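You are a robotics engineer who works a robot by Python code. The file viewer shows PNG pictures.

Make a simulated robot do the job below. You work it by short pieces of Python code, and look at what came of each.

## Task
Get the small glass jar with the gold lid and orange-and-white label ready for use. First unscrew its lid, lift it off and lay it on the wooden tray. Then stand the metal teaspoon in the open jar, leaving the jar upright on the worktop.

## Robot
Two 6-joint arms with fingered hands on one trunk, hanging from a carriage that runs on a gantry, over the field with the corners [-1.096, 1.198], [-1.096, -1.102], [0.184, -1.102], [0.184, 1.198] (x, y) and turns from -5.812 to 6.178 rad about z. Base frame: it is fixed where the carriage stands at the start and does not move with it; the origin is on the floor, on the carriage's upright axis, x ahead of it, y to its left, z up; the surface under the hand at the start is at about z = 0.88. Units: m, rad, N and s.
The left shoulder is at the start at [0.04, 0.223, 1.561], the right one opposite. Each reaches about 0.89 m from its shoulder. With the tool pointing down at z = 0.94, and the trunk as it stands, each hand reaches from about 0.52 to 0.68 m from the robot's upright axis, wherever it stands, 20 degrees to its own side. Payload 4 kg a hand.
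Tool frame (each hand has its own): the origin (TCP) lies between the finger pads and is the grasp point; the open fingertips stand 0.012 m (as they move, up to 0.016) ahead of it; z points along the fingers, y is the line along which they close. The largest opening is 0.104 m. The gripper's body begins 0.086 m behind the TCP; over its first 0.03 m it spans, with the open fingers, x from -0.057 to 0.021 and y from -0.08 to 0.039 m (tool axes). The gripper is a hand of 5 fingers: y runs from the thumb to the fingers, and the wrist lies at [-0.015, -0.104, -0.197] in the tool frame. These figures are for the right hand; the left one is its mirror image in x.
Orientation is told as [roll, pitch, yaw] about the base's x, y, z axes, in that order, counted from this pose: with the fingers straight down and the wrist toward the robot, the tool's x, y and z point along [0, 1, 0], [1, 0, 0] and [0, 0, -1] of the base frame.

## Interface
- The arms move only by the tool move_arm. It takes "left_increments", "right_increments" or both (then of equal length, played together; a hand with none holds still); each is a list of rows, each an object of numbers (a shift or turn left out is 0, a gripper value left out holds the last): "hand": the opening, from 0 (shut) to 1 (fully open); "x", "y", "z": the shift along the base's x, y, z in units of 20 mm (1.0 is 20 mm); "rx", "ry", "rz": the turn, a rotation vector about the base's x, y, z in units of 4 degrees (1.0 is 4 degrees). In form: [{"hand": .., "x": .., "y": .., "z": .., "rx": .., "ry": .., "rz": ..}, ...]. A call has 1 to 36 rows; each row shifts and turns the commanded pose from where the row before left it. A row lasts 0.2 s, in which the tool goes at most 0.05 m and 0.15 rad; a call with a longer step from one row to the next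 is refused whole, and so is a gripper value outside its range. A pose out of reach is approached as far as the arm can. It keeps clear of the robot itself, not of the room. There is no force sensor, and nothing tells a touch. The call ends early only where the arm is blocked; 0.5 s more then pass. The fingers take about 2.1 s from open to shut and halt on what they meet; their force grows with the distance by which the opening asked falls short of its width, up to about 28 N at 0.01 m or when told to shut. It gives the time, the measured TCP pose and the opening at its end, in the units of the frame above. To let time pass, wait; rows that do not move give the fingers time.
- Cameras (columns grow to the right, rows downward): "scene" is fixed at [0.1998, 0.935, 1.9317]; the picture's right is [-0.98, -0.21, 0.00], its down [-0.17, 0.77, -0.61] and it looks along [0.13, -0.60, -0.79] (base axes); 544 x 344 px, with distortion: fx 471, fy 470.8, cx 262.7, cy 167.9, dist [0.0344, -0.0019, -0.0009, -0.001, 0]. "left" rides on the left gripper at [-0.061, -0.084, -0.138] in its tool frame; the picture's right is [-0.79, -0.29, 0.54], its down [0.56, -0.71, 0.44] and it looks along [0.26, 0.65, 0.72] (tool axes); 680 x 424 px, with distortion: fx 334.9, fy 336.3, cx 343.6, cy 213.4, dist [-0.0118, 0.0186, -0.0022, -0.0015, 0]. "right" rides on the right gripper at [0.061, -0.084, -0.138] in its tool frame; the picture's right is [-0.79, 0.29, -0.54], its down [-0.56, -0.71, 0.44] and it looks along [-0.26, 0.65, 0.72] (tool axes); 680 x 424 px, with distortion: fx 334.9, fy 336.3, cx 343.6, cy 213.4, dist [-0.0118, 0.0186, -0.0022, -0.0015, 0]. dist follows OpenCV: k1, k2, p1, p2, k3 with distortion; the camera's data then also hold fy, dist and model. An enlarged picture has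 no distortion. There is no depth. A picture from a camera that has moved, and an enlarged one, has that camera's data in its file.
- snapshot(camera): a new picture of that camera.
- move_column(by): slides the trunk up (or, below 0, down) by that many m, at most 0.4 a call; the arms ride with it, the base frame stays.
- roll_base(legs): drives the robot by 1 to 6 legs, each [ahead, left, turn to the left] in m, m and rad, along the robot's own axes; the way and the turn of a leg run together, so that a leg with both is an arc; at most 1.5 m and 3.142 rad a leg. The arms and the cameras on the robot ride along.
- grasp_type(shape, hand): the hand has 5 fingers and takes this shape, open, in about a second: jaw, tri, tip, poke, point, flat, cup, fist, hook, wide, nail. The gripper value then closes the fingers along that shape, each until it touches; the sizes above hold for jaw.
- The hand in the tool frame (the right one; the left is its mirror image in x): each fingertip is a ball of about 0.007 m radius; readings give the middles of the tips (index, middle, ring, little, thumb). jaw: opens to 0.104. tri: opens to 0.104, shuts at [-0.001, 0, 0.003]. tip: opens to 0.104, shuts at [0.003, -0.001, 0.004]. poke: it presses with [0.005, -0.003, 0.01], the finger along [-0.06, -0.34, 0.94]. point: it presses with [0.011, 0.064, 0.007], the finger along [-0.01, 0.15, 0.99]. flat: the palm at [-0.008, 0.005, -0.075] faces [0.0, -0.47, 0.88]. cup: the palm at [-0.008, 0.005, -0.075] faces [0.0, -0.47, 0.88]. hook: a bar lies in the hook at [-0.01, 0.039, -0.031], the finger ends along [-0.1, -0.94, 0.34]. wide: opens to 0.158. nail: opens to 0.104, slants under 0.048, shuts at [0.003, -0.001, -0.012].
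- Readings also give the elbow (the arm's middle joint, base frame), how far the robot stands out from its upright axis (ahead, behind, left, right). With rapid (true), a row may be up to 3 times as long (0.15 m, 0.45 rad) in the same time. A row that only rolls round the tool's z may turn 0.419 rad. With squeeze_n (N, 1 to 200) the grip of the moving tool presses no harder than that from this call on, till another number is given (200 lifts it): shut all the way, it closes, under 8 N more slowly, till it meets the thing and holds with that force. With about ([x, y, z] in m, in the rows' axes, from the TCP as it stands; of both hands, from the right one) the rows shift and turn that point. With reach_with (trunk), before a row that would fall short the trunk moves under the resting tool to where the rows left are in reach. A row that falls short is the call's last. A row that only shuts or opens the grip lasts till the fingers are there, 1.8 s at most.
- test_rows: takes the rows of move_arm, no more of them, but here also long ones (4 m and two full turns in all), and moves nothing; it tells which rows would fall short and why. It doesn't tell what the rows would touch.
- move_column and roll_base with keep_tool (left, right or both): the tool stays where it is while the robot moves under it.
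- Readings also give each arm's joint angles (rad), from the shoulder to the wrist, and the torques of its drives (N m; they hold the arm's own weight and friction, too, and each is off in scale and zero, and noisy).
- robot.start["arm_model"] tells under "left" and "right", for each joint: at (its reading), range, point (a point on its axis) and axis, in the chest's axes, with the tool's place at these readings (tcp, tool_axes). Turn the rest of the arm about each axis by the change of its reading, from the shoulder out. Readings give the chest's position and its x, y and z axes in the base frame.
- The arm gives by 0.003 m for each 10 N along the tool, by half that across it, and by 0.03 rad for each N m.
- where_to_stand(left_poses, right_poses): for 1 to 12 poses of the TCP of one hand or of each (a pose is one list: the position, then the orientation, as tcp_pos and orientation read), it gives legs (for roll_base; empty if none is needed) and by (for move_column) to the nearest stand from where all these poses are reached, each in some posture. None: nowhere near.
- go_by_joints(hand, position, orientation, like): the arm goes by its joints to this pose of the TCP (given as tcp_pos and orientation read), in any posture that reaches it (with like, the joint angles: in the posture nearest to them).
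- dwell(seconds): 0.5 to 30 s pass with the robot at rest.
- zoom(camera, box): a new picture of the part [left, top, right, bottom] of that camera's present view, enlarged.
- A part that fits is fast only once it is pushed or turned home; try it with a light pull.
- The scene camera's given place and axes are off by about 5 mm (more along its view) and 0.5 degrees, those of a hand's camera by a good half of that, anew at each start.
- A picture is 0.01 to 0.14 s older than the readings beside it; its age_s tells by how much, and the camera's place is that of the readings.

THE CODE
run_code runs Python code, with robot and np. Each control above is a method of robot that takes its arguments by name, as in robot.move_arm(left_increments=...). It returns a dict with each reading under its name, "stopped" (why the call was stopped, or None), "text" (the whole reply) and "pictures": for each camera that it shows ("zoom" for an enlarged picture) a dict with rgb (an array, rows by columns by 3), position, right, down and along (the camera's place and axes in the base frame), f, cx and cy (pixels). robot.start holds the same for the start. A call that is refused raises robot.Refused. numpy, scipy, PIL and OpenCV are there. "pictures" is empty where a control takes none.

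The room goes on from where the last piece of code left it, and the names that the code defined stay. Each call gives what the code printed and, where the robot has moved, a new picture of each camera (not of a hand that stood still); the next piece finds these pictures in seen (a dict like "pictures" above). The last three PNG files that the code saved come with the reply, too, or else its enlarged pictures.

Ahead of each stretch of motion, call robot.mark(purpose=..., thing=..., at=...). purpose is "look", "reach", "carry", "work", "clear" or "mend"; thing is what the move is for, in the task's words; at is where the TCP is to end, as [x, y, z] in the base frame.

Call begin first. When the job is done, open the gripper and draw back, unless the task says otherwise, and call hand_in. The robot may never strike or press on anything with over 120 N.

Request:
begin()

```text
The code runs in /workdir/runs/start0.
t: 0.0
left_tcp_pos: [0.2653, 0.364, 1.1061]
left_orientation: [-0.001, -0.001, -0.002]
left_width: 0.1035
left_shape: jaw
left_fingertips: [[-0.0114, 0.0575, 0.003], [0.01, 0.059, 0.004], [0.0311, 0.0587, 0.0001], [0.0547, 0.0552, -0.0188], [0.0004, -0.0589, 0.0025]]
left_joint angles: [-0.916, 0.812, 0.0, 2.323, 0.01, -0.759, 0.805]
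left_joint torques: [-1.67, 5.74, 0.14, 5.45, -1.12, 0.57, 0.06]
left_elbow: [-0.1285, 0.4719, 1.3919]
right_tcp_pos: [0.6205, 0.0424, 0.9814]
right_orientation: [0.0, -0.001, -0.002]
right_width: 0.1037
right_shape: jaw
right_fingertips: [[0.0108, 0.0588, 0.0024], [-0.0097, 0.0586, 0.0034], [-0.0309, 0.0589, -0.0002], [-0.0552, 0.0546, -0.0175], [-0.0006, -0.0587, 0.003]]
right_joint angles: [0.721, -0.316, 0.0, 0.445, 2.564, 0.604, -2.623]
right_joint torques: [19.28, -4.15, 0.31, 6.34, 0.5, -0.83, 0.19]
right_elbow: [0.2801, -0.1161, 1.3379]
trunk travel left (down, up): [-0.734, 0.066]
robot x, y, heading: [-0.0009, 0.0008, -0.001]
stands out: [0.697, 0.207, 0.554, 0.293]
chest position: [0.0004, 0.0006, 1.5605]
chest axes: [[1.0, 0.0, 0.0], [0.0, 1.0, 0.0], [0.0, 0.0, 1.0]]
at 0 s; pictures: scene, right, left
```

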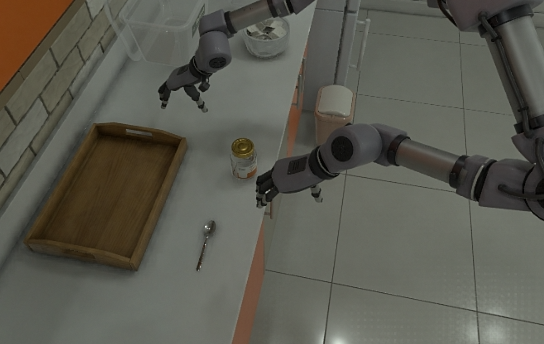

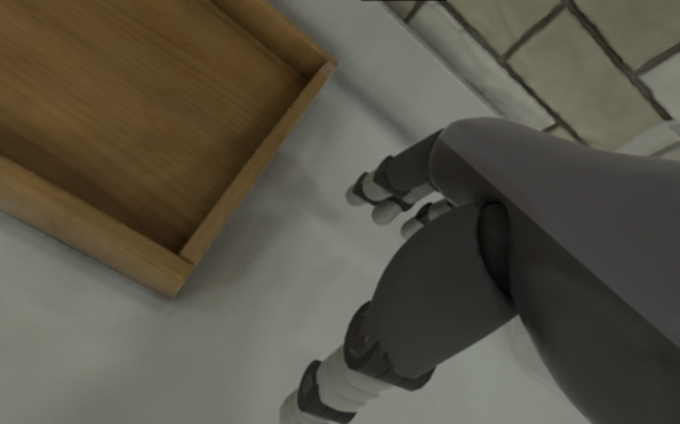

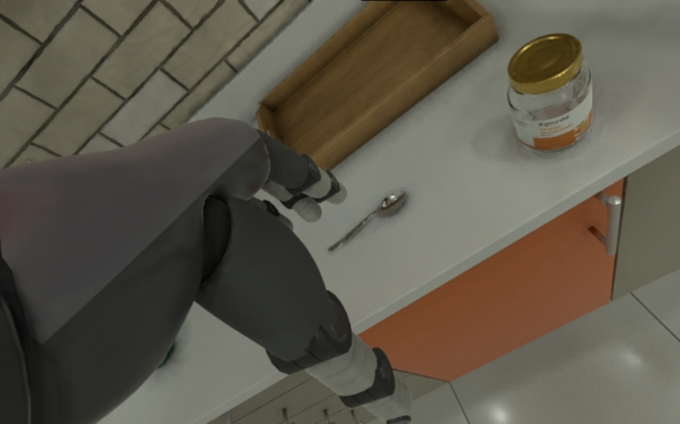

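```python
import json, pprint
s=robot.start
for k,v in s.items():
    if k not in('pictures','text'): print(k, ':', v)
for c,p in s['pictures'].items():
    print(c,{k:(v if k!='rgb' else v.shape) for k,v in p.items()})
z1=robot.zoom(camera='scene',box=[205,120,285,200])
z2=robot.zoom(camera='left',box=[480,20,620,170])
z3=robot.zoom(camera='left',box=[310,170,430,270])
from PIL import Image
for n,z in (('z1',z1),('z2',z2),('z3',z3)):
    p=z['pictures']['zoom']; Image.fromarray(p['rgb']).save(n+'.png'); print({k:(v if k!='rgb' else v.shape) for k,v in p.items()})
```

```text
stopped : None
t : 0.0
left_tcp_pos : [0.2653, 0.364, 1.1061]
left_orientation : [-0.001, -0.001, -0.002]
left_width : 0.1035
left_shape : jaw
left_fingertips : [[-0.0114, 0.0575, 0.003], [0.01, 0.059, 0.004], [0.0311, 0.0587, 0.0001], [0.0547, 0.0552, -0.0188], [0.0004, -0.0589, 0.0025]]
left_joint angles : [-0.916, 0.812, 0.0, 2.323, 0.01, -0.759, 0.805]
left_joint torques : [-1.67, 5.74, 0.14, 5.45, -1.12, 0.57, 0.06]
left_elbow : [-0.1285, 0.4719, 1.3919]
right_tcp_pos : [0.6205, 0.0424, 0.9814]
right_orientation : [0.0, -0.001, -0.002]
right_width : 0.1037
right_shape : jaw
right_fingertips : [[0.0108, 0.0588, 0.0024], [-0.0097, 0.0586, 0.0034], [-0.0309, 0.0589, -0.0002], [-0.0552, 0.0546, -0.0175], [-0.0006, -0.0587, 0.003]]
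right_joint angles : [0.721, -0.316, 0.0, 0.445, 2.564, 0.604, -2.623]
right_joint torques : [19.28, -4.15, 0.31, 6.34, 0.5, -0.83, 0.19]
right_elbow : [0.2801, -0.1161, 1.3379]
trunk travel left (down, up) : [-0.734, 0.066]
robot x, y, heading : [-0.0009, 0.0008, -0.001]
stands out : [0.697, 0.207, 0.554, 0.293]
chest position : [0.0004, 0.0006, 1.5605]
chest axes : [[1.0, 0.0, 0.0], [0.0, 1.0, 0.0], [0.0, 0.0, 1.0]]
arm_model : {'left': {'at': [-0.91577, 0.81228, 0.0, 2.32321, 0.00977, -0.75869, 0.80512], 'range': [[-1.15192, 2.96706], [-0.40143, 2.56563], [0.0, 0.0], [0.03491, 2.51327], [-2.86234, 2.86234], [-2.00713, 2.00713], [-3.00197, 3.00197]], 'point': [[0.04, 0.1523, 0.0], [0.04, 0.223, 0.0], [-0.0163, 0.2979, -0.0432], [-0.1293, 0.4728, -0.1682], [-0.0479, 0.4398, -0.2228], [0.1598, 0.379, -0.2571], [0.1929, 0.379, -0.301]], 'axis': [[0.0, -1.0, 0.0], [0.6092, 0.0, -0.793], [0.0, 0.0, 0.0], [-0.5756, -0.6879, -0.4422], [-0.8175, 0.496, 0.2925], [-0.5757, -0.693, -0.4339], [-0.6019, 0.0001, 0.7985]], 'slides': [False, False, False, False, False, False, False], 'tcp': [0.2643, 0.3639, -0.4543], 'tool_axes': [[0.0001, 1.0, -0.0001], [1.0, -0.0001, 0.0001], [0.0001, -0.0001, -1.0]]}, 'right': {'at': [0.721, -0.31503, 0.0, 0.44558, 2.56406, 0.60319, -2.62393], 'range': [[-1.15192, 2.96706], [-0.40143, 2.56563], [0.0, 0.0], [0.03491, 2.51327], [-2.86234, 2.86234], [-2.00713, 2.00713], [-3.00197, 3.00197]], 'point': [[0.04, -0.1524, 0.0], [0.04, -0.223, 0.0], [0.1048, -0.191, -0.0737], [0.2787, -0.1163, -0.2258], [0.3544, -0.0847, -0.2887], [0.5167, 0.0285, -0.383], [0.5498, 0.0284, -0.4269]], 'axis': [[0.0, -1.0, 0.0], [-0.7511, 0.0, -0.6601], [0.0, 0.0, 0.0], [0.2046, -0.9508, -0.2328], [0.89, 0.2797, -0.36], [-0.3938, 0.8694, -0.2983], [0.6027, -0.0007, -0.7979]],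 'slides': [False, False, False, False, False, False, False], 'tcp': [0.6214, 0.0434, -0.5801], 'tool_axes': [[0.0013, 1.0, 0.0001], [1.0, -0.0013, 0.0011], [0.0011, 0.0001, -1.0]]}}
scene {'position': array([0.1998, 0.935 , 1.9317]), 'right': array([-0.9773, -0.2118,  0.    ]), 'down': array([-0.1678,  0.7746, -0.6098]), 'along': array([ 0.1291, -0.596 , -0.7926]), 'f': 471.0, 'cx': 262.7, 'cy': 167.9, 'fy': 470.8, 'dist': array([ 0.0344, -0.0019, -0.0009, -0.001 ,  0.    ]), 'model': 'radial', 'age_s': 0.035, 'rgb': (344, 544, 3)}
right {'position': array([0.5365, 0.1046, 1.1182]), 'right': array([ 0.2869, -0.7887,  0.5437]), 'down': array([-0.706 , -0.5576, -0.4364]), 'along': array([ 0.6474, -0.2587, -0.7169]), 'f': 334.9, 'cx': 343.6, 'cy': 213.4, 'fy': 336.3, 'dist': array([-0.0118,  0.0186, -0.0022, -0.0015,  0.    ]), 'model': 'radial', 'age_s': 0.037, 'rgb': (424, 680, 3)}
left {'position': array([0.1802, 0.3026, 1.2443]), 'right': array([-0.2881, -0.7884, -0.5435]), 'down': array([-0.7068,  0.558 , -0.4348]), 'along': array([ 0.6461,  0.2589, -0.7179]), 'f': 334.9, 'cx': 343.6, 'cy': 213.4, 'fy': 336.3, 'dist': array([-0.0118,  0.0186, -0.0022, -0.0015,  0.    ]), 'model': 'radial', 'age_s': 0.04, 'rgb': (424, 680, 3)}
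{'position': array([0.1998, 0.935 , 1.9317]), 'right': array([-0.9773, -0.2118,  0.    ]), 'down': array([-0.1678,  0.7746, -0.6098]), 'along': array([ 0.1291, -0.596 , -0.7926]), 'f': 2035.2, 'cx': 348.2, 'cy': 206.8, 'age_s': 0.035, 'rgb': (346, 544, 3)}
{'position': array([0.1802, 0.3026, 1.2443]), 'right': array([-0.2881, -0.7884, -0.5435]), 'down': array([-0.7068,  0.558 , -0.4348]), 'along': array([ 0.6461,  0.2589, -0.7179]), 'f': 948.6, 'cx': -246.0, 'cy': 544.3, 'age_s': 0.04, 'rgb': (423, 680, 3)}
{'position': array([0.1802, 0.3026, 1.2443]), 'right': array([-0.2881, -0.7884, -0.5435]), 'down': array([-0.7068,  0.558 , -0.4348]), 'along': array([ 0.6461,  0.2589, -0.7179]), 'f': 1421.4, 'cx': 227.2, 'cy': 183.3, 'age_s': 0.04, 'rgb': (423, 680, 3)}
at 0 s; pictures: z1.png, z2.png, z3.png
```

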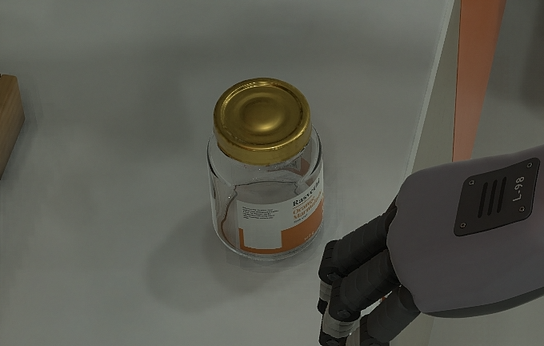

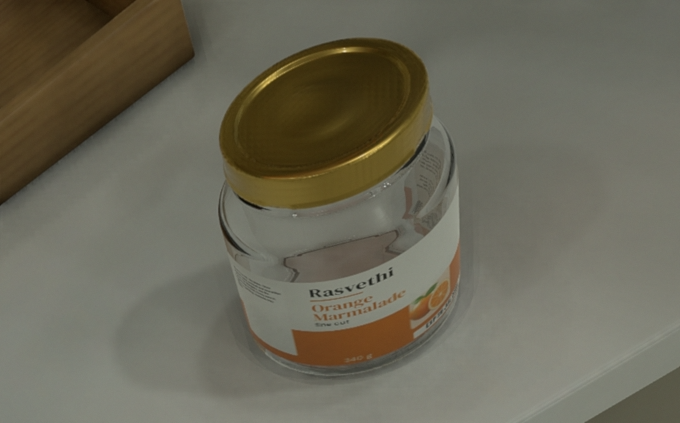

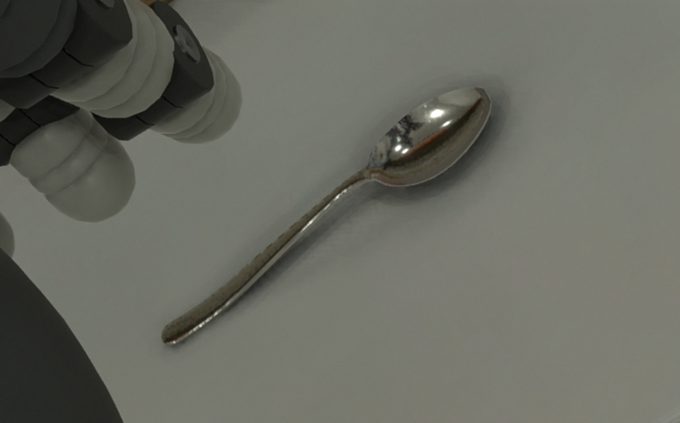

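```python
import cv2
from scipy.spatial.transform import Rotation as Rot
np.set_printoptions(precision=4,suppress=True,linewidth=150)
def Z(cam,box,name=None):
    p=robot.zoom(camera=cam,box=box)['pictures']['zoom']
    if name: Image.fromarray(p['rgb']).save(name+'.png')
    return p
def ray(p,u,v):
    if 'dist' in p and p.get('dist') is not None:
        K=np.array([[p['f'],0,p['cx']],[0,p.get('fy',p['f']),p['cy']],[0,0,1]])
        x,y=cv2.undistortPoints(np.array([[[u,v]]],float),K,np.array(p['dist']))[0,0]
    else:
        x,y=(u-p['cx'])/p['f'],(v-p['cy'])/p['f']
    d=x*np.array(p['right'])+y*np.array(p['down'])+np.array(p['along'])
    return np.array(p['position']),d/np.linalg.norm(d)
def onz(p,u,v,z):
    o,d=ray(p,u,v); return o+d*(z-o[2])/d[2]
def tri(*obs):
    A=np.zeros((3,3));b=np.zeros(3);R=[]
    for p,u,v in obs:
        o,d=ray(p,u,v);M=np.eye(3)-np.outer(d,d);A+=M;b+=M@o;R.append((o,M))
    X=np.linalg.solve(A,b)
    return X,[float(np.linalg.norm(M@(X-o))) for o,M in R]
def proj(p,X):
    X=np.atleast_2d(X)-np.array(p['position'])
    c=np.stack([X@np.array(p['right']),X@np.array(p['down']),X@np.array(p['along'])],1)
    if 'dist' in p and p.get('dist') is not None:
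        K=np.array([[p['f'],0,p['cx']],[0,p.get('fy',p['f']),p['cy']],[0,0,1]])
        return cv2.projectPoints(c,np.zeros(3),np.zeros(3),K,np.array(p['dist']))[0][:,0]
    return np.stack([p['f']*c[:,0]/c[:,2]+p['cx'],p['f']*c[:,1]/c[:,2]+p['cy']],1)
J_s=z1['pictures']['zoom'];J_l=z2['pictures']['zoom'];S_l=z3['pictures']['zoom']
S_s=Z('scene',[160,210,255,280],'a')
T_s=Z('scene',[10,100,210,290],'b')
T_l=Z('left',[240,0,520,190],'c')
print('lid',tri((J_s,261,113),(J_l,325,107)))
```

```text
lid (array([0.4221, 0.161 , 0.9858]), [0.0029064267958152376, 0.0029064267958152767])
at 0 s; pictures: a.png, b.png, c.png
```

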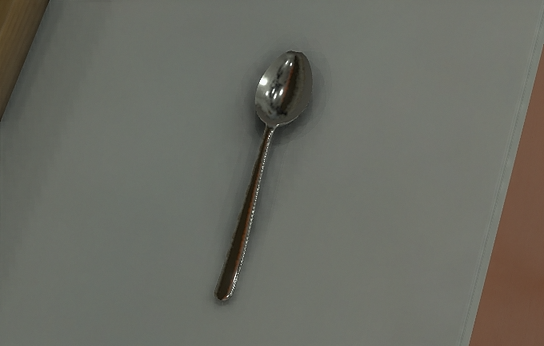

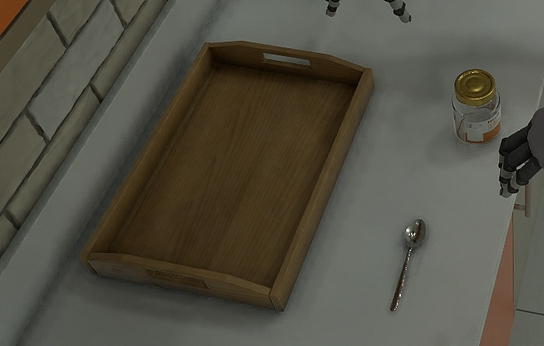

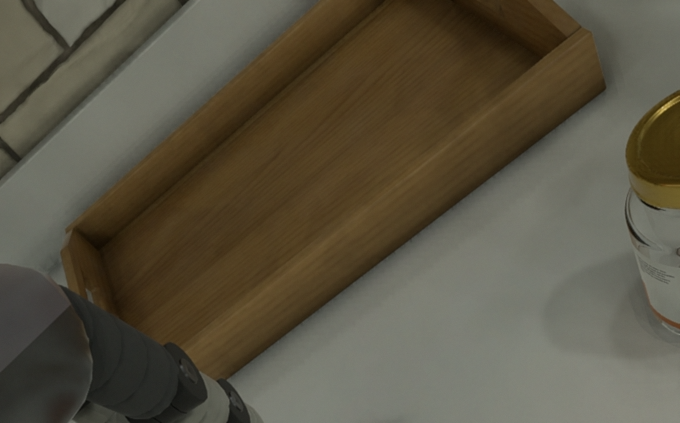

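```python
print('spoon tip',tri((S_s,295,52),(S_l,485,90)))
print('spoon neck',tri((S_s,271,127),(S_l,367,174)))
print('spoon end',tri((S_s,221,300),(S_l,166,340)))
R0=s['pictures']['right'];L0=s['pictures']['left'];SC=s['pictures']['scene']
print('tray near right top',tri((T_s,371,69),(T_l,591,31),(R0,193,266)))
print('tray near right bottom',tri((T_s,374,89),(T_l,606,88),(R0,175,298)))
print('tray far right top',tri((T_s,206,43),(R0,337,63)))
print('tray far left top',tri((T_s,81,258),(T_l,66,230)))
for uv in [(283,311),(374,89)]: print(onz(T_s,*uv,0.88))
def circ(c,r,n=90):
    a=np.linspace(0,2*np.pi,n);return np.stack([c[0]+r*np.cos(a),c[1]+r*np.sin(a),np.full(n,c[2])],1)
def draw(p,curves,name,sc=2):
    im=cv2.resize(p['rgb'],None,fx=sc,fy=sc,interpolation=cv2.INTER_CUBIC).copy()
    for C in curves:
        uv=(proj(p,C)+0.5)*sc-0.5
        if len(uv)==1: cv2.circle(im,tuple(np.round(uv[0]).astype(int)),3,(255,0,0),-1)
        else: cv2.polylines(im,[np.round(uv*16).astype(np.int32)],False,(0,255,255),1,cv2.LINE_AA,4)
    Image.fromarray(im).save(name+'.png')
c=np.array([0.4221,0.161,0.9858])
cs=[circ(c,0.028),circ(c-[0,0,0.013],0.028),circ([c[0],c[1],0.885],0.033),circ([c[0],c[1],0.945],0.034)]
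draw(J_s,cs,'a');draw(J_l,cs,'b')
```

```text
spoon tip (array([0.464 , 0.3409, 0.8887]), [0.00482220489930415, 0.004822204899304172])
spoon neck (array([0.4636, 0.3868, 0.8884]), [0.004394491628940914, 0.0043944916289407505])
spoon end (array([0.4634, 0.4793, 0.8765]), [0.0040189040238741945, 0.0040189040238742])
tray near right top (array([0.6107, 0.1082, 0.9176]), [0.00801938260288478, 0.0031870851223472726, 0.005237098794642908])
tray near right bottom (array([0.6092, 0.108 , 0.8711]), [0.007800527136842134, 0.006325147954323803, 0.003954045136599574])
tray far right top (array([0.8841, 0.1104, 0.9185]), [0.0066462644469987165, 0.00664626444699867])
tray far left top (array([0.8798, 0.5108, 0.9187]), [0.004720368385560069, 0.004720368385560406])
[0.6    0.5145 0.88  ]
[0.5998 0.1231 0.88  ]
at 0 s; pictures: a.png, b.png
```

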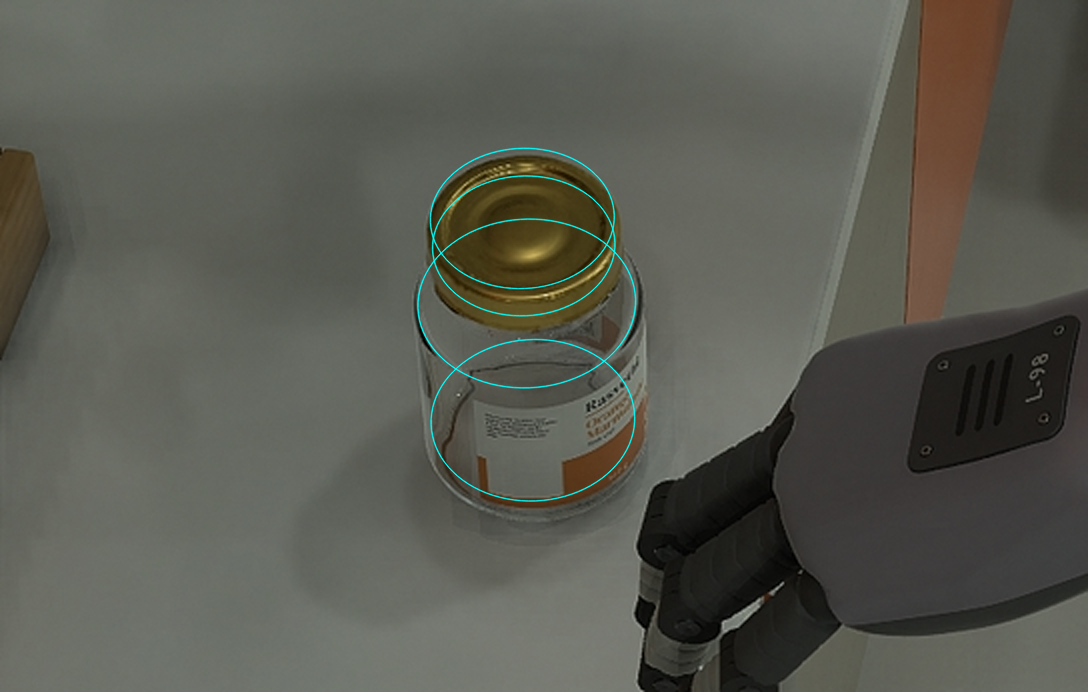

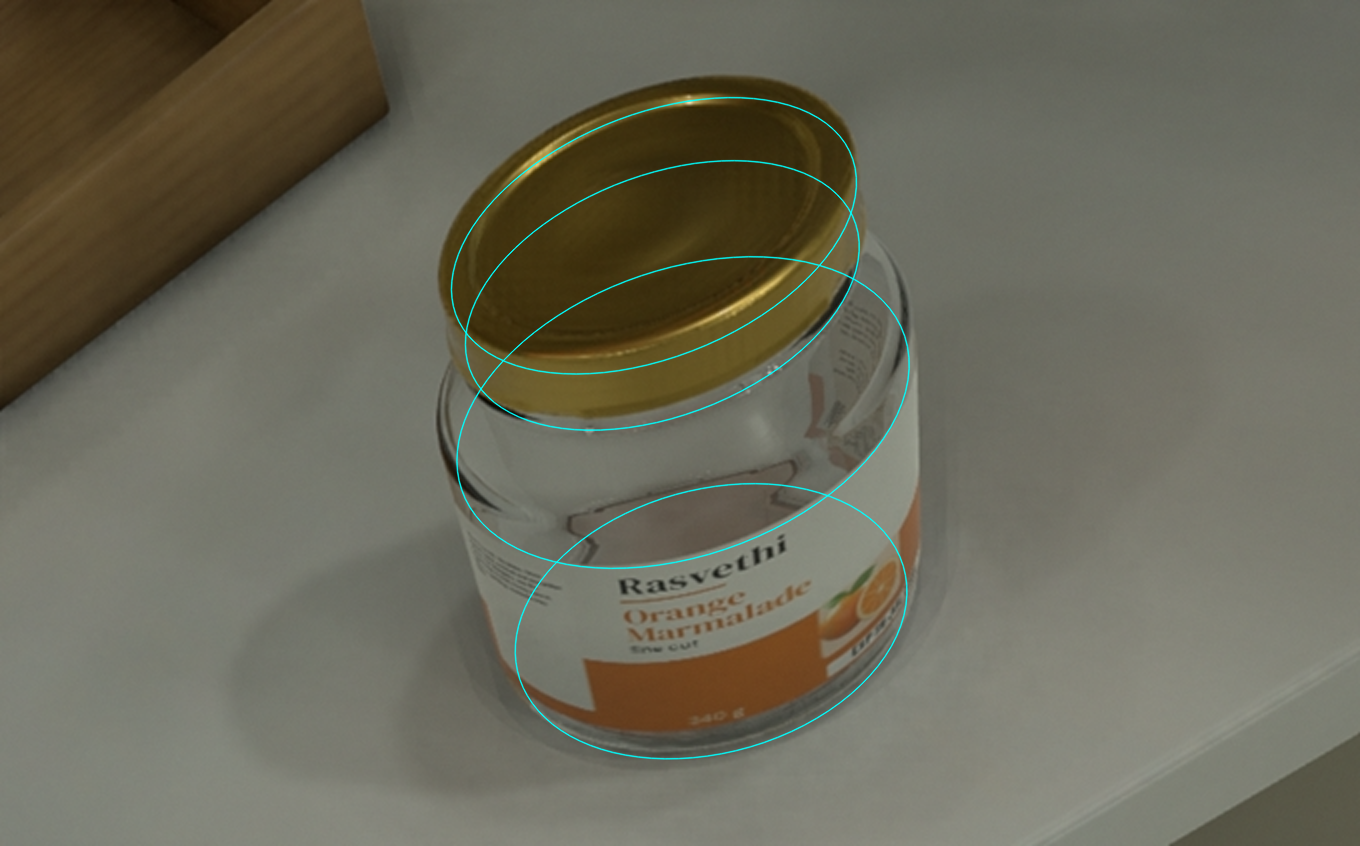

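```python
RD=np.array([[0,1,0],[1,0,0],[0,0,-1]],float).T   # columns: tool axes in base at zero orientation
def Rof(o): return Rot.from_euler('xyz',o).as_matrix()@RD
def oof(R): return Rot.from_matrix(R@RD.T).as_euler('xyz')
def tips(st,h): return np.array(st[h+'_tcp_pos'])+np.array(st[h+'_fingertips'])@Rof(st[h+'_orientation']).T
F_r=Z('scene',[145,70,225,125]);F_l=Z('scene',[245,160,335,220])
draw(F_r,[t[None] for t in tips(s,'right')],'a');draw(F_l,[t[None] for t in tips(s,'left')],'b')
draw(L0,[t[None] for t in tips(s,'left')],'c')
for uv in [(263,215),(233,340),(300,65)]: print('edge',onz(SC,*uv,0.88))
for uv in [(680,145),(360,332),(200,424)]: print('edgeL',onz(L0,*uv,0.88))
```

```text
edge [0.3374 0.296  0.88  ]
edge [0.3337 0.6234 0.88  ]
edge [ 0.3407 -0.3113  0.88  ]
edgeL [0.335  0.1037 0.88  ]
edgeL [0.3349 0.4719 0.88  ]
edgeL [0.3364 0.758  0.88  ]
at 0 s; pictures: a.png, b.png, c.png
```

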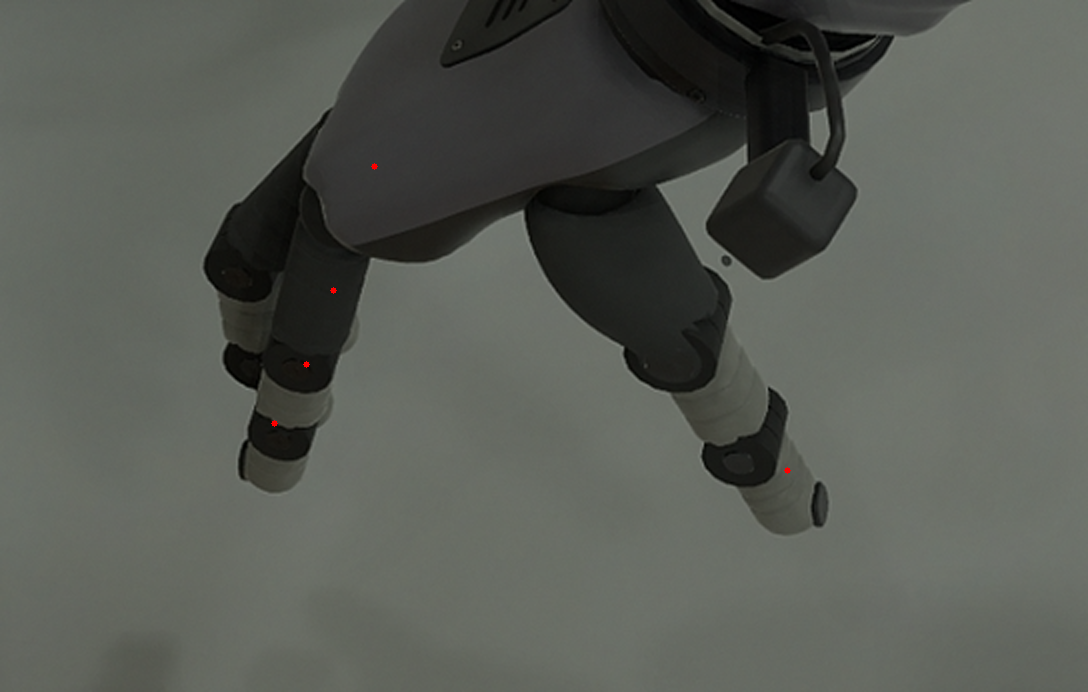

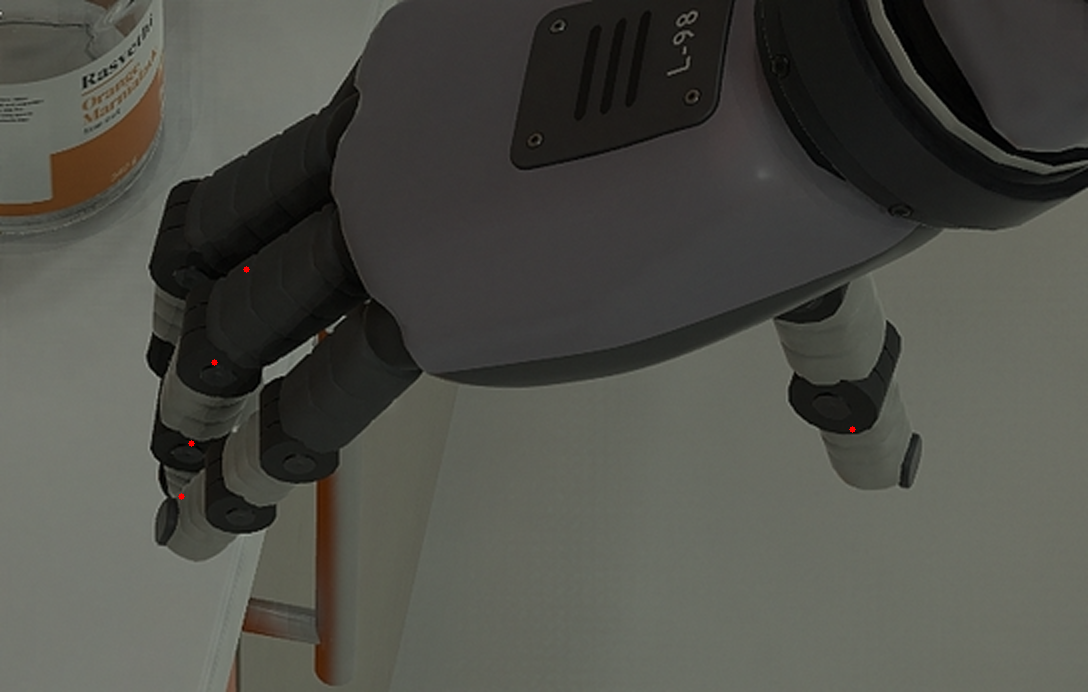

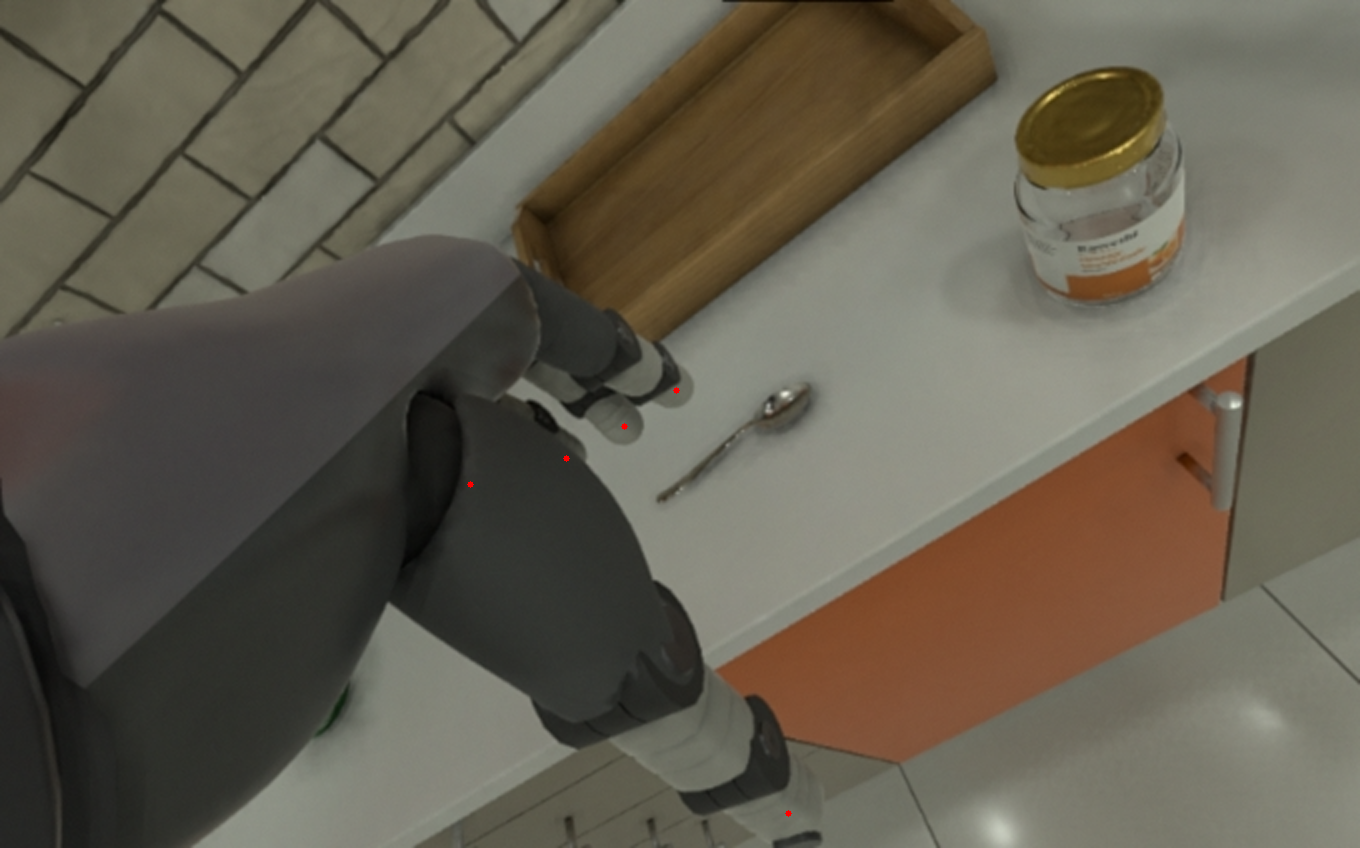

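```python
from scipy.optimize import least_squares
def adj(p,x):
    q=dict(p);Rm=Rot.from_rotvec(x[3:6]).as_matrix()
    q['position']=np.array(p['position'])+x[:3]
    for k in('right','down','along'): q[k]=Rm@np.array(p[k])
    return q
h2=lambda u,v:((u+.5)/2-.5,(v+.5)/2-.5)
tr,tl=tips(s,'right'),tips(s,'left')
ctrl=[(0,F_r,h2(784,505),tr[4]),(0,F_r,h2(276,464),tr[0]),(0,F_l,h2(866,457),tl[4]),(0,F_l,h2(197,533),tl[3]),
      (1,L0,h2(624,424),tl[1]),(1,L0,h2(675,388),tl[0]),(2,R0,(383,214),tr[1]),(2,R0,(355,196),tr[0])]
pts={'lid':[(0,J_s,261,113),(1,J_l,325,107)],'tip':[(0,S_s,295,52),(1,S_l,485,90)],'neck':[(0,S_s,271,127),(1,S_l,367,174)],'end':[(0,S_s,221,300),(1,S_l,166,340)],
 'nrt':[(0,T_s,371,69),(1,T_l,591,31),(2,R0,193,266)],'nrb':[(0,T_s,374,89),(1,T_l,606,88),(2,R0,175,298)],'frt':[(0,T_s,206,43),(2,R0,337,63)],'flt':[(0,T_s,81,258),(1,T_l,66,230)]}
names=list(pts)
x0=np.concatenate([np.zeros(18)]+[tri(*[o[1:] for o in pts[n]])[0] for n in names])
def res(x):
    r=[]
    for i,sc in enumerate((1,.6,.6)):
        r+=list(x[6*i:6*i+3]/(0.004*sc))+list(x[6*i+3:6*i+6]/(0.007*sc))
    for i,p,uv,X in ctrl:
        d=np.linalg.norm(X-p['position']); r+=list((proj(adj(p,x[6*i:6*i+6]),X)[0]-uv)/p['f']*d/0.0012)
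    for k,n in enumerate(names):
        X=x[18+3*k:21+3*k]
        for i,p,u,v in pts[n]:
            d=np.linalg.norm(X-p['position']); r+=list((proj(adj(p,x[6*i:6*i+6]),X)[0]-(u,v))/p['f']*d/(0.0008 if k<4 else 0.002))
    return np.array(r)
so=least_squares(res,x0);print(so.cost);CA=so.x[:18].reshape(3,6);print(CA)
for k,n in enumerate(names):print(n,so.x[18+3*k:21+3*k])
c=so.x[18:21]
cs=[circ(c,0.029),circ(c-[0,0,0.013],0.029),circ([c[0],c[1],0.887],0.0355),circ([c[0],c[1],0.955],0.036)]
draw(adj(J_s,CA[0]),cs,'a');draw(adj(J_l,CA[1]),cs,'b')
```

```text
10.61765603230676
[[ 0.002  -0.002  -0.0003 -0.0032 -0.0054 -0.0054]
 [-0.0016 -0.0001  0.0012 -0.0005  0.0011 -0.0024]
 [-0.0017  0.0019 -0.0001  0.0013  0.0009  0.0009]]
lid [0.4247 0.1555 0.9847]
tip [0.4652 0.3375 0.8912]
neck [0.4648 0.3834 0.8914]
end [0.4645 0.4757 0.88  ]
nrt [0.6086 0.1076 0.9229]
nrb [0.6063 0.1077 0.8783]
frt [0.8811 0.1093 0.9249]
flt [0.882  0.5058 0.9214]
at 0 s; pictures: a.png, b.png
```

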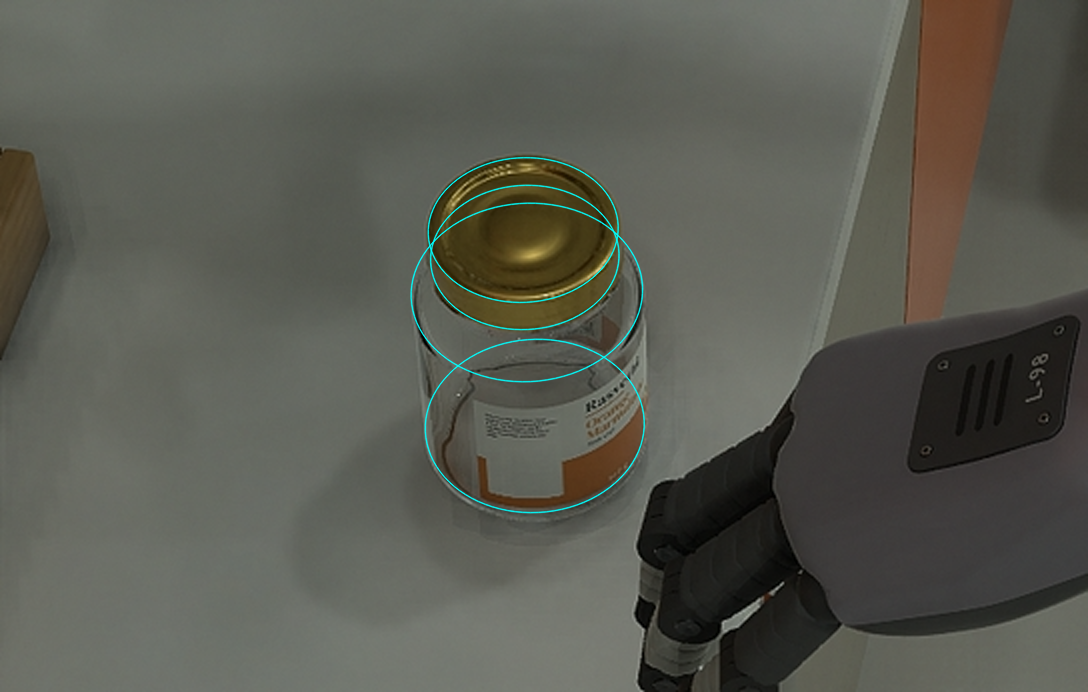

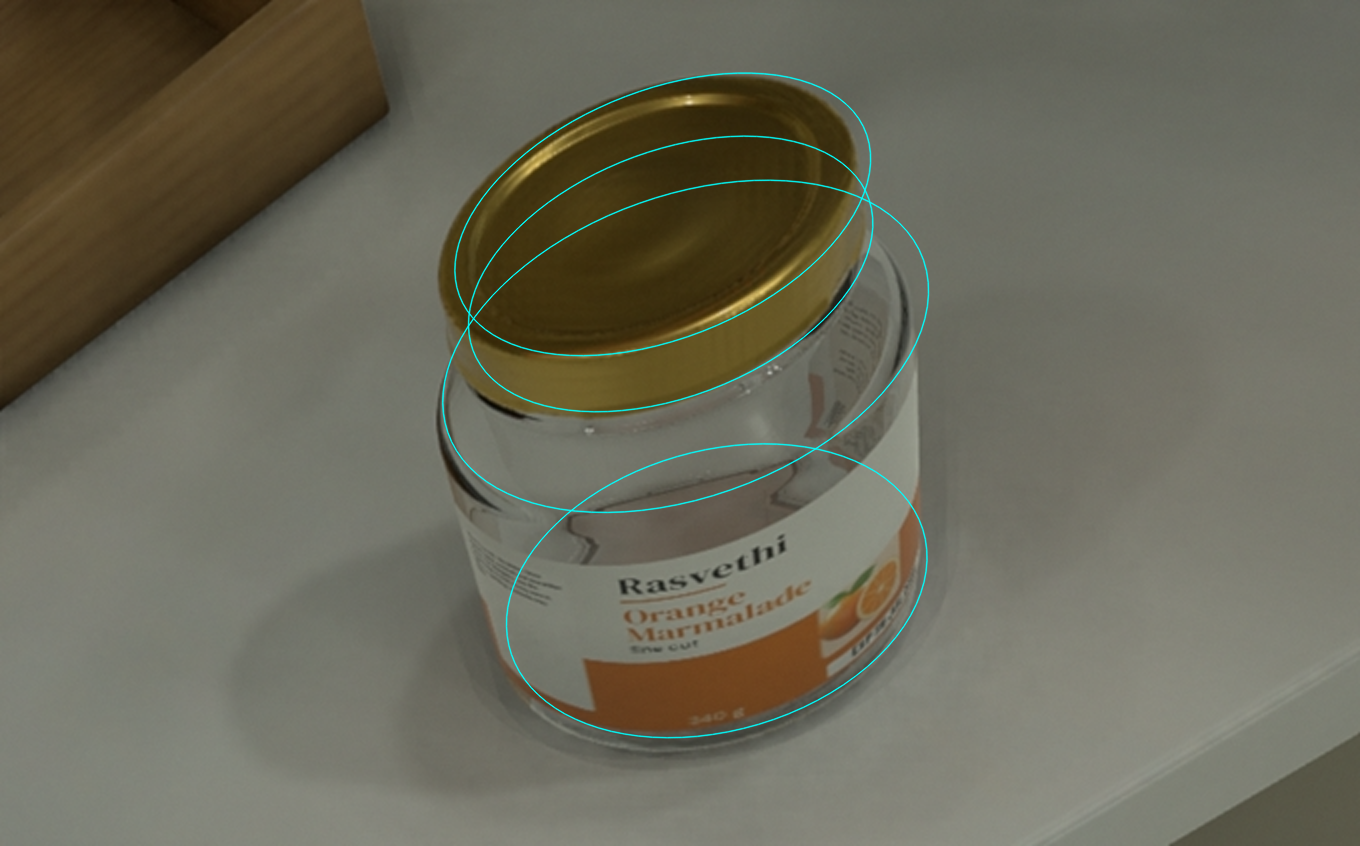

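```python
AM=s['arm_model']
def rv(a,t):
    a=np.asarray(a,float);a=a/np.linalg.norm(a);K=np.array([[0,-a[2],a[1]],[a[2],0,-a[0]],[-a[1],a[0],0]])
    return np.eye(3)+np.sin(t)*K+(1-np.cos(t))*K@K
IDX=[0,1,3,4,5,6]
def fk(h,q):
    m=AM[h];R=np.eye(3);t=np.zeros(3);P=[];A=[]
    for j,i in enumerate(IDX):
        p=np.array(m['point'][i]);a=np.array(m['axis'][i]);a=a/np.linalg.norm(a)
        P.append(R@p+t);A.append(R@a)
        Ri=rv(a,q[j]-m['at'][i]);t=R@(p-Ri@p)+t;R=R@Ri
    return R@np.array(m['tcp'])+t,R@np.array(m['tool_axes']).T,np.array(P),np.array(A)
def lim(h): r=np.array(AM[h]['range'])[IDX];return r[:,0],r[:,1]
def ik(h,p,R,q,chest,it=60):
    lo,hi=lim(h);q=np.array(q,float);pc=np.array(p)-chest
    for _ in range(it):
        x,Rx,P,A=fk(h,q);e=np.r_[pc-x,0.3*Rot.from_matrix(R@Rx.T).as_rotvec()]
        if np.linalg.norm(e)<2e-4:break
        J=np.vstack([np.cross(A,x-P).T,0.3*A.T])
        dq=J.T@np.linalg.solve(J@J.T+1e-4*np.eye(6),e);dq*=min(1,0.4/np.abs(dq).max())
        q=np.clip(q+dq,lo,hi)
    x,Rx,P,A=fk(h,q);J=np.vstack([np.cross(A,x-P).T,0.3*A.T])
    return q,np.linalg.norm(e),np.linalg.svd(J)[1][-1],P+chest
def q6(st,h): return np.array(st[h+'_joint angles'])[IDX]
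def allik(h,p,R,chest,n=30):
    lo,hi=lim(h);rs=np.random.RandomState(0);S=[]
    for _ in range(n):
        q,e,sv,P=ik(h,p,R,rs.uniform(lo,hi),chest)
        if e<5e-4 and not any(np.abs(q-k[0]).max()<0.05 for k in S):S.append((q,sv,P))
    return S
def Rside(yaw,pitch):  # left hand, index up, tool z heading yaw, pitched down
    y,pt=np.radians([yaw,pitch]);z=np.array([np.cos(y)*np.cos(pt),np.sin(y)*np.cos(pt),-np.sin(pt)])
    ty=np.array([-np.sin(y),np.cos(y),0]);return np.stack([np.cross(ty,z),ty,z],1)
def Rdown(yaw): return Rof([0,0,np.radians(yaw)])
JC=np.array([0.424,0.157])
for cz in (1.56,1.46,1.36,1.28):
    ch=np.array([0,0,cz]);print('chest',cz)
    for yaw in(-90,-60,-30,0,30,60,90,120,150,180):
        print('  R yaw',yaw,[(np.round(q,2).tolist(),round(sv,3)) for q,sv,P in allik('right',[*JC,0.98],Rdown(yaw),ch,12)])
    for yaw in(-90,-60,-30):
      for pt in (0,20):
        print('  L side',yaw,pt,[(np.round(q,2).tolist(),round(sv,3)) for q,sv,P in allik('left',[*JC,0.94],Rside(yaw,pt),ch,12)])
```

```text
chest 1.56
  R yaw -90 []
  R yaw -60 []
  R yaw -30 []
  R yaw 0 []
  R yaw 30 []
  R yaw 60 []
  R yaw 90 []
  R yaw 120 []
  R yaw 150 []
  R yaw 180 []
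  L side -90 0 []
  L side -90 20 [([0.11, 0.24, 0.91, 1.85, -1.0, -0.68], np.float64(0.05))]
  L side -60 0 []
  L side -60 20 [([-0.18, 0.16, 1.23, 2.19, -0.46, -0.83], np.float64(0.039))]
  L side -30 0 [([0.08, -0.18, 0.38, 0.15, 1.14, 1.32], np.float64(0.018))]
  L side -30 20 [([-0.24, -0.23, 1.18, 0.39, 0.41, 0.8], np.float64(0.051)), ([-0.22, -0.0, 1.02, -2.84, -0.51, -2.01], np.float64(0.084))]
chest 1.46
  R yaw -90 []
  R yaw -60 []
  R yaw -30 []
  R yaw 0 []
  R yaw 30 []
  R yaw 60 []
  R yaw 90 []
  R yaw 120 []
  R yaw 150 []
  R yaw 180 []
  L side -90 0 [([0.01, 0.3, 1.12, 2.12, -1.11, -0.47], np.float64(0.071)), ([0.06, 0.17, 0.71, -0.99, 1.25, 2.3], np.float64(0.069))]
  L side -90 20 [([-0.13, 0.29, 1.54, 1.63, -0.89, -0.19], np.float64(0.081))]
  L side -60 0 [([-0.25, 0.22, 1.37, 2.54, -0.62, -0.83], np.float64(0.068))]
  L side -60 20 [([-0.36, 0.08, 1.78, 1.27, -0.37, 0.08], np.float64(0.043))]
  L side -30 0 [([-0.32, -0.26, 1.31, 0.07, 0.6, 1.27], np.float64(0.097))]
  L side -30 20 [([-0.41, -0.03, 1.49, -2.54, -0.26, -2.36], np.float64(0.055))]
chest 1.36
  R yaw -90 []
  R yaw -60 []
  R yaw -30 []
  R yaw 0 []
  R yaw 30 []
  R yaw 60 []
  R yaw 90 []
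  R yaw 120 []
  R yaw 150 []
  R yaw 180 []
  L side -90 0 [([-0.16, 0.4, 1.65, 2.03, -0.9, -0.11], np.float64(0.088)), ([-0.12, 0.24, 1.26, -1.05, 1.06, 2.65], np.float64(0.109))]
  L side -90 20 [([-0.22, 0.37, 1.93, 1.45, -0.85, 0.2], np.float64(0.085))]
  L side -60 0 [([-0.4, 0.25, 1.9, 2.06, -0.33, -0.27], np.float64(0.026))]
  L side -60 20 [([-0.43, 0.01, 2.11, 0.77, -0.53, 0.56], np.float64(0.081))]
  L side -30 0 [([-0.46, -0.37, 1.73, -0.15, 0.32, 1.38], np.float64(0.08)), ([-0.46, 0.0, 1.69, -2.79, -0.37, -1.9], np.float64(0.09))]
  L side -30 20 [([-0.52, -0.02, 2.1, 2.68, 0.32, -1.33], np.float64(0.076))]
chest 1.28
  R yaw -90 []
  R yaw -60 []
  R yaw -30 []
  R yaw 0 []
  R yaw 30 []
  R yaw 60 []
  R yaw 90 []
  R yaw 120 []
  R yaw 150 []
  R yaw 180 []
  L side -90 0 [([-0.22, 0.5, 1.95, 1.95, -0.75, 0.16], np.float64(0.075))]
  L side -90 20 [([-0.23, 0.47, 2.16, 1.33, -0.85, 0.5], np.float64(0.084))]
  L side -60 0 [([-0.46, 0.14, 2.2, 1.25, -0.35, 0.47], np.float64(0.046))]
  L side -60 20 [([-0.42, -0.03, 2.33, 0.56, -0.72, 0.77], np.float64(0.097)), ([-0.41, 0.45, 2.04, -2.22, 0.34, -2.32], np.float64(0.026))]
  L side -30 0 [([-0.55, -0.07, 2.21, 2.32, 0.12, -0.81], np.float64(0.037)), ([-0.52, -0.03, 1.94, -2.54, -0.19, -2.19], np.float64(0.056))]
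  L side -30 20 [([-0.52, -0.01, 2.33, 2.85, 0.54, -1.5], np.float64(0.096))]
at 0 s; pictures: none, as the robot has not moved
```

```python
import time
print(fk('right',q6(s,'right'))[0], ik('right',s['right_tcp_pos'],Rdown(0),q6(s,'right'),np.array([0,0,1.56]))[:3])
def yawrange(h,p,ch,n=6):
    out=[]
    y0=60 if h=='right' else -60
    for q0,sv,P in allik(h,p,Rdown(y0),ch,n):
        ends=[];msv=sv
        for sg in(-1,1):
            q=q0;y=y0
            while abs(y-y0)<250:
                q2,e,sv2,P=ik(h,p,Rdown(y+sg*10),q,ch,20)
                if e>5e-4 or np.abs(q2-q).max()>0.6:break
                q=q2;y+=sg*10
            ends.append(y)
        out.append((ends,np.round(q0,1).tolist()))
    return out
t0=time.time()
for cz in (1.5,1.4,1.3):
  for bx in (0.0,-0.08,-0.16):
    for by in (0.16,0.24,0.32):
        print(cz,bx,by,yawrange('right',[*JC,0.98],np.array([bx,by,cz])))
print(time.time()-t0)
```

```text
[ 0.6209  0.0441 -0.5802] (array([ 0.6955, -0.3146,  0.495 ,  2.5835,  0.6231, -2.6564]), np.float64(0.00016248835800007391), np.float64(0.026357908575140535))
1.5 0.0 0.16 []
1.5 0.0 0.24 [([50, 120], [0.0, -0.3, 1.8, 0.3, -1.5, -1.1])]
1.5 0.0 0.32 [([0, 110], [0.0, -0.1, 1.8, 0.5, -1.5, -1.0])]
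1.5 -0.08 0.16 []
1.5 -0.08 0.24 [([30, 150], [0.2, -0.2, 1.5, 0.3, -1.4, -1.0])]
1.5 -0.08 0.32 [([-30, 180], [0.2, -0.0, 1.6, 0.5, -1.4, -1.0])]
1.5 -0.16 0.16 [([40, 90], [0.5, -0.3, 1.0, 0.2, -1.2, -1.0])]
1.5 -0.16 0.24 [([0, 100], [0.5, -0.2, 1.1, 0.4, -1.3, -1.0])]
1.5 -0.16 0.32 [([-100, 100], [0.5, -0.0, 1.2, 0.5, -1.3, -1.1])]
1.4 0.0 0.16 []
1.4 0.0 0.24 []
1.4 0.0 0.32 [([20, 80], [0.1, -0.1, 2.1, 0.5, -1.8, -0.9])]
1.4 -0.08 0.16 [([60, 140], [0.3, -0.2, 1.6, -2.8, 1.5, 2.2])]
1.4 -0.08 0.24 [([50, 100], [0.3, -0.3, 1.8, 0.2, -1.7, -0.9]), ([40, 120], [0.3, 0.0, 1.6, -2.6, 1.5, 2.2])]
1.4 -0.08 0.32 [([0, 90], [0.3, -0.1, 1.8, 0.5, -1.7, -0.9])]
1.4 -0.16 0.16 [([60, 120], [0.5, -0.4, 1.3, 0.2, -1.5, -0.9])]
1.4 -0.16 0.24 [([20, 120], [0.5, -0.2, 1.4, 0.3, -1.6, -0.9])]
1.4 -0.16 0.32 [([-30, 130], [0.5, -0.0, 1.5, 0.5, -1.6, -0.9])]
1.3 0.0 0.16 []
1.3 0.0 0.24 []
1.3 0.0 0.32 []
1.3 -0.08 0.16 []
1.3 -0.08 0.24 [([60, 60], [0.4, -0.4, 1.9, 0.2, -2.0, -0.8])]
1.3 -0.08 0.32 [([10, 60], [0.4, -0.1, 2.0, 0.5, -2.0, -0.7])]
1.3 -0.16 0.16 []
1.3 -0.16 0.24 []
1.3 -0.16 0.32 [([-10, 80], [0.6, -0.0, 1.6, 0.5, -1.8, -0.8])]
7.201726198196411
at 0 s; pictures: none, as the robot has not moved
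```

```python
MX=np.diag([1,-1,1.]);
def mirrorR(R): return MX@R@np.diag([-1,1,1.])
def RsideH(h,yaw,pitch): return Rside(yaw,pitch) if h=='left' else mirrorR(Rside(-yaw,pitch))
def margin(h,q): lo,hi=lim(h);return np.min(np.minimum(q-lo,hi-q))
t0=time.time()
for cz in (1.56,1.5,1.44):
  for dx in (0.44,0.50,0.56):
    for dy in (0.12,0.16,0.20,0.24):
        ch=np.array([0,0,cz])
        yr=[r[0] for r in yawrange('left',[dx,dy,0.98],ch,4)]
        hs=[]
        for pt in (0,15,30):
            ok=[]
            for yaw in (30,45,60,75,90,105,120):
                q,e,sv,P=ik('right',[dx,dy,0.945],RsideH('right',yaw,pt),[0.1,0,1.0,-2.0,0.5,0.5],ch,25)
                if e>5e-4:q,e,sv,P=ik('right',[dx,dy,0.945],RsideH('right',yaw,pt),[0.1,-0.1,1.0,2.5,0.5,2],ch,25)
                if e<5e-4: ok.append(yaw)
            hs.append(ok)
        print(cz,dx,dy,yr,hs)
print(time.time()-t0)
```

```text
1.56 0.44 0.12 [[-180, -10]] [[], [75], [90, 105]]
1.56 0.44 0.16 [[-180, 30]] [[], [], [90]]
1.56 0.44 0.2 [[-170, 160]] [[], [], []]
1.56 0.44 0.24 [] [[], [], []]
1.56 0.5 0.12 [[-130, 20]] [[], [], [75]]
1.56 0.5 0.16 [[-130, 120]] [[], [], []]
1.56 0.5 0.2 [[-130, 130]] [[], [], []]
1.56 0.5 0.24 [[-120, 140]] [[], [], []]
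1.56 0.56 0.12 [[-90, 80]] [[], [], []]
1.56 0.56 0.16 [[-90, 90]] [[], [], []]
1.56 0.56 0.2 [[-90, 90]] [[], [], []]
1.56 0.56 0.24 [] [[], [], []]
1.5 0.44 0.12 [[-120, -20]] [[75], [75, 90, 105], [90, 105, 120]]
1.5 0.44 0.16 [[-110, 0]] [[], [90, 105], [90, 105, 120]]
1.5 0.44 0.2 [[-110, 40]] [[], [], [105, 120]]
1.5 0.44 0.24 [[-110, 130]] [[], [], []]
1.5 0.5 0.12 [[-170, -10]] [[], [75, 90], [75, 90, 105]]
1.5 0.5 0.16 [[-180, 20]] [[], [], [90, 105]]
1.5 0.5 0.2 [[-180, 160]] [[], [], []]
1.5 0.5 0.24 [] [[], [], []]
1.5 0.56 0.12 [[-110, 20]] [[], [], [75, 90]]
1.5 0.56 0.16 [[-110, 110], [-110, -20]] [[], [], []]
1.5 0.56 0.2 [[-110, 120]] [[], [], []]
1.5 0.56 0.24 [[-100, 120]] [[], [], []]
1.44 0.44 0.12 [[-100, -30]] [[90, 105], [90, 105, 120], [90, 105, 120]]
1.44 0.44 0.16 [[-100, -10]] [[90, 105], [90, 105, 120], [105, 120]]
1.44 0.44 0.2 [[-100, 10]] [[105], [105, 120], [105, 120]]
1.44 0.44 0.24 [[-100, 120]] [[], [], [120]]
1.44 0.5 0.12 [[-110, -20]] [[75, 90], [75, 90, 105], [75, 90, 105, 120]]
1.44 0.5 0.16 [[-110, 0]] [[90], [90, 105], [90, 105, 120]]
1.44 0.5 0.2 [[-100, 40]] [[], [105], [105, 120]]
1.44 0.5 0.24 [[-100, 120]] [[], [], []]
1.44 0.56 0.12 [[-130, 0]] [[75], [75, 90], [75, 90, 105]]
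1.44 0.56 0.16 [[-130, 30]] [[], [90], [90, 105]]
1.44 0.56 0.2 [] [[], [], [90]]
1.44 0.56 0.24 [] [[], [], []]
30.32656478881836
at 0 s; pictures: none, as the robot has not moved
```

```python
def yawr2(h,p,ch,q0=[0.2,0,1.5,-0.5,-1.4,1.0],y0=-60,mg=0.05,smin=0.02):
    q0,e,sv,P=ik(h,p,Rdown(y0),q0,ch)
    if e>5e-4 or margin(h,q0)<mg: return None
    ends=[]
    for sg in(-1,1):
        q=q0;y=y0
        while abs(y-y0)<250:
            q2,e,sv2,P=ik(h,p,Rdown(y+sg*10),q,ch,15)
            if e>5e-4 or np.abs(q2-q).max()>0.6 or margin(h,q2)<mg or sv2<smin:break
            q=q2;y+=sg*10
        ends.append(y)
    return ends
t0=time.time();out=[]
for cz in (1.52,1.49,1.46,1.43):
  for dx in (0.44,0.47,0.50,0.53,0.56):
    for dy in (0.14,0.16,0.18,0.20):
        ch=np.array([0,0,cz]);hs=[]
        for pt,zt in ((20,0.925),(30,0.915)):
            best=None
            for yaw in (70,80,90,100,110):
                q,e,sv,P=ik('right',[dx,dy,zt],RsideH('right',yaw,pt),[0.2,-0.1,0.8,1.3,1.1,-2.4],ch,20)
                if e<5e-4:
                    m=margin('right',q)
                    if best is None or m>best[1]:best=(yaw,round(m,2),round(sv,3))
            hs.append(best)
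        if any(hs):
            print(cz,dx,dy,yawr2('left',[dx,dy,0.982],ch),[tuple(map(float,b)) if b else None for b in hs])
print(time.time()-t0)
```

```text
1.52 0.44 0.2 [-110, 20] [(70.0, 0.0, 0.017), None]
1.52 0.47 0.16 [-130, 0] [(70.0, 0.04, 0.019), None]
1.52 0.47 0.18 [-120, 20] [(70.0, 0.04, 0.015), None]
1.52 0.53 0.14 [-120, 0] [None, (70.0, 0.01, 0.025)]
1.49 0.53 0.18 [-140, 30] [(70.0, 0.04, 0.01), None]
1.49 0.53 0.2 [-140, 140] [None, (70.0, 0.03, 0.02)]
1.49 0.56 0.16 [-110, 20] [None, (70.0, 0.01, 0.024)]
1.46 0.56 0.2 [-120, 130] [(70.0, 0.05, 0.014), None]
13.702218770980835
at 0 s; pictures: none, as the robot has not moved
```

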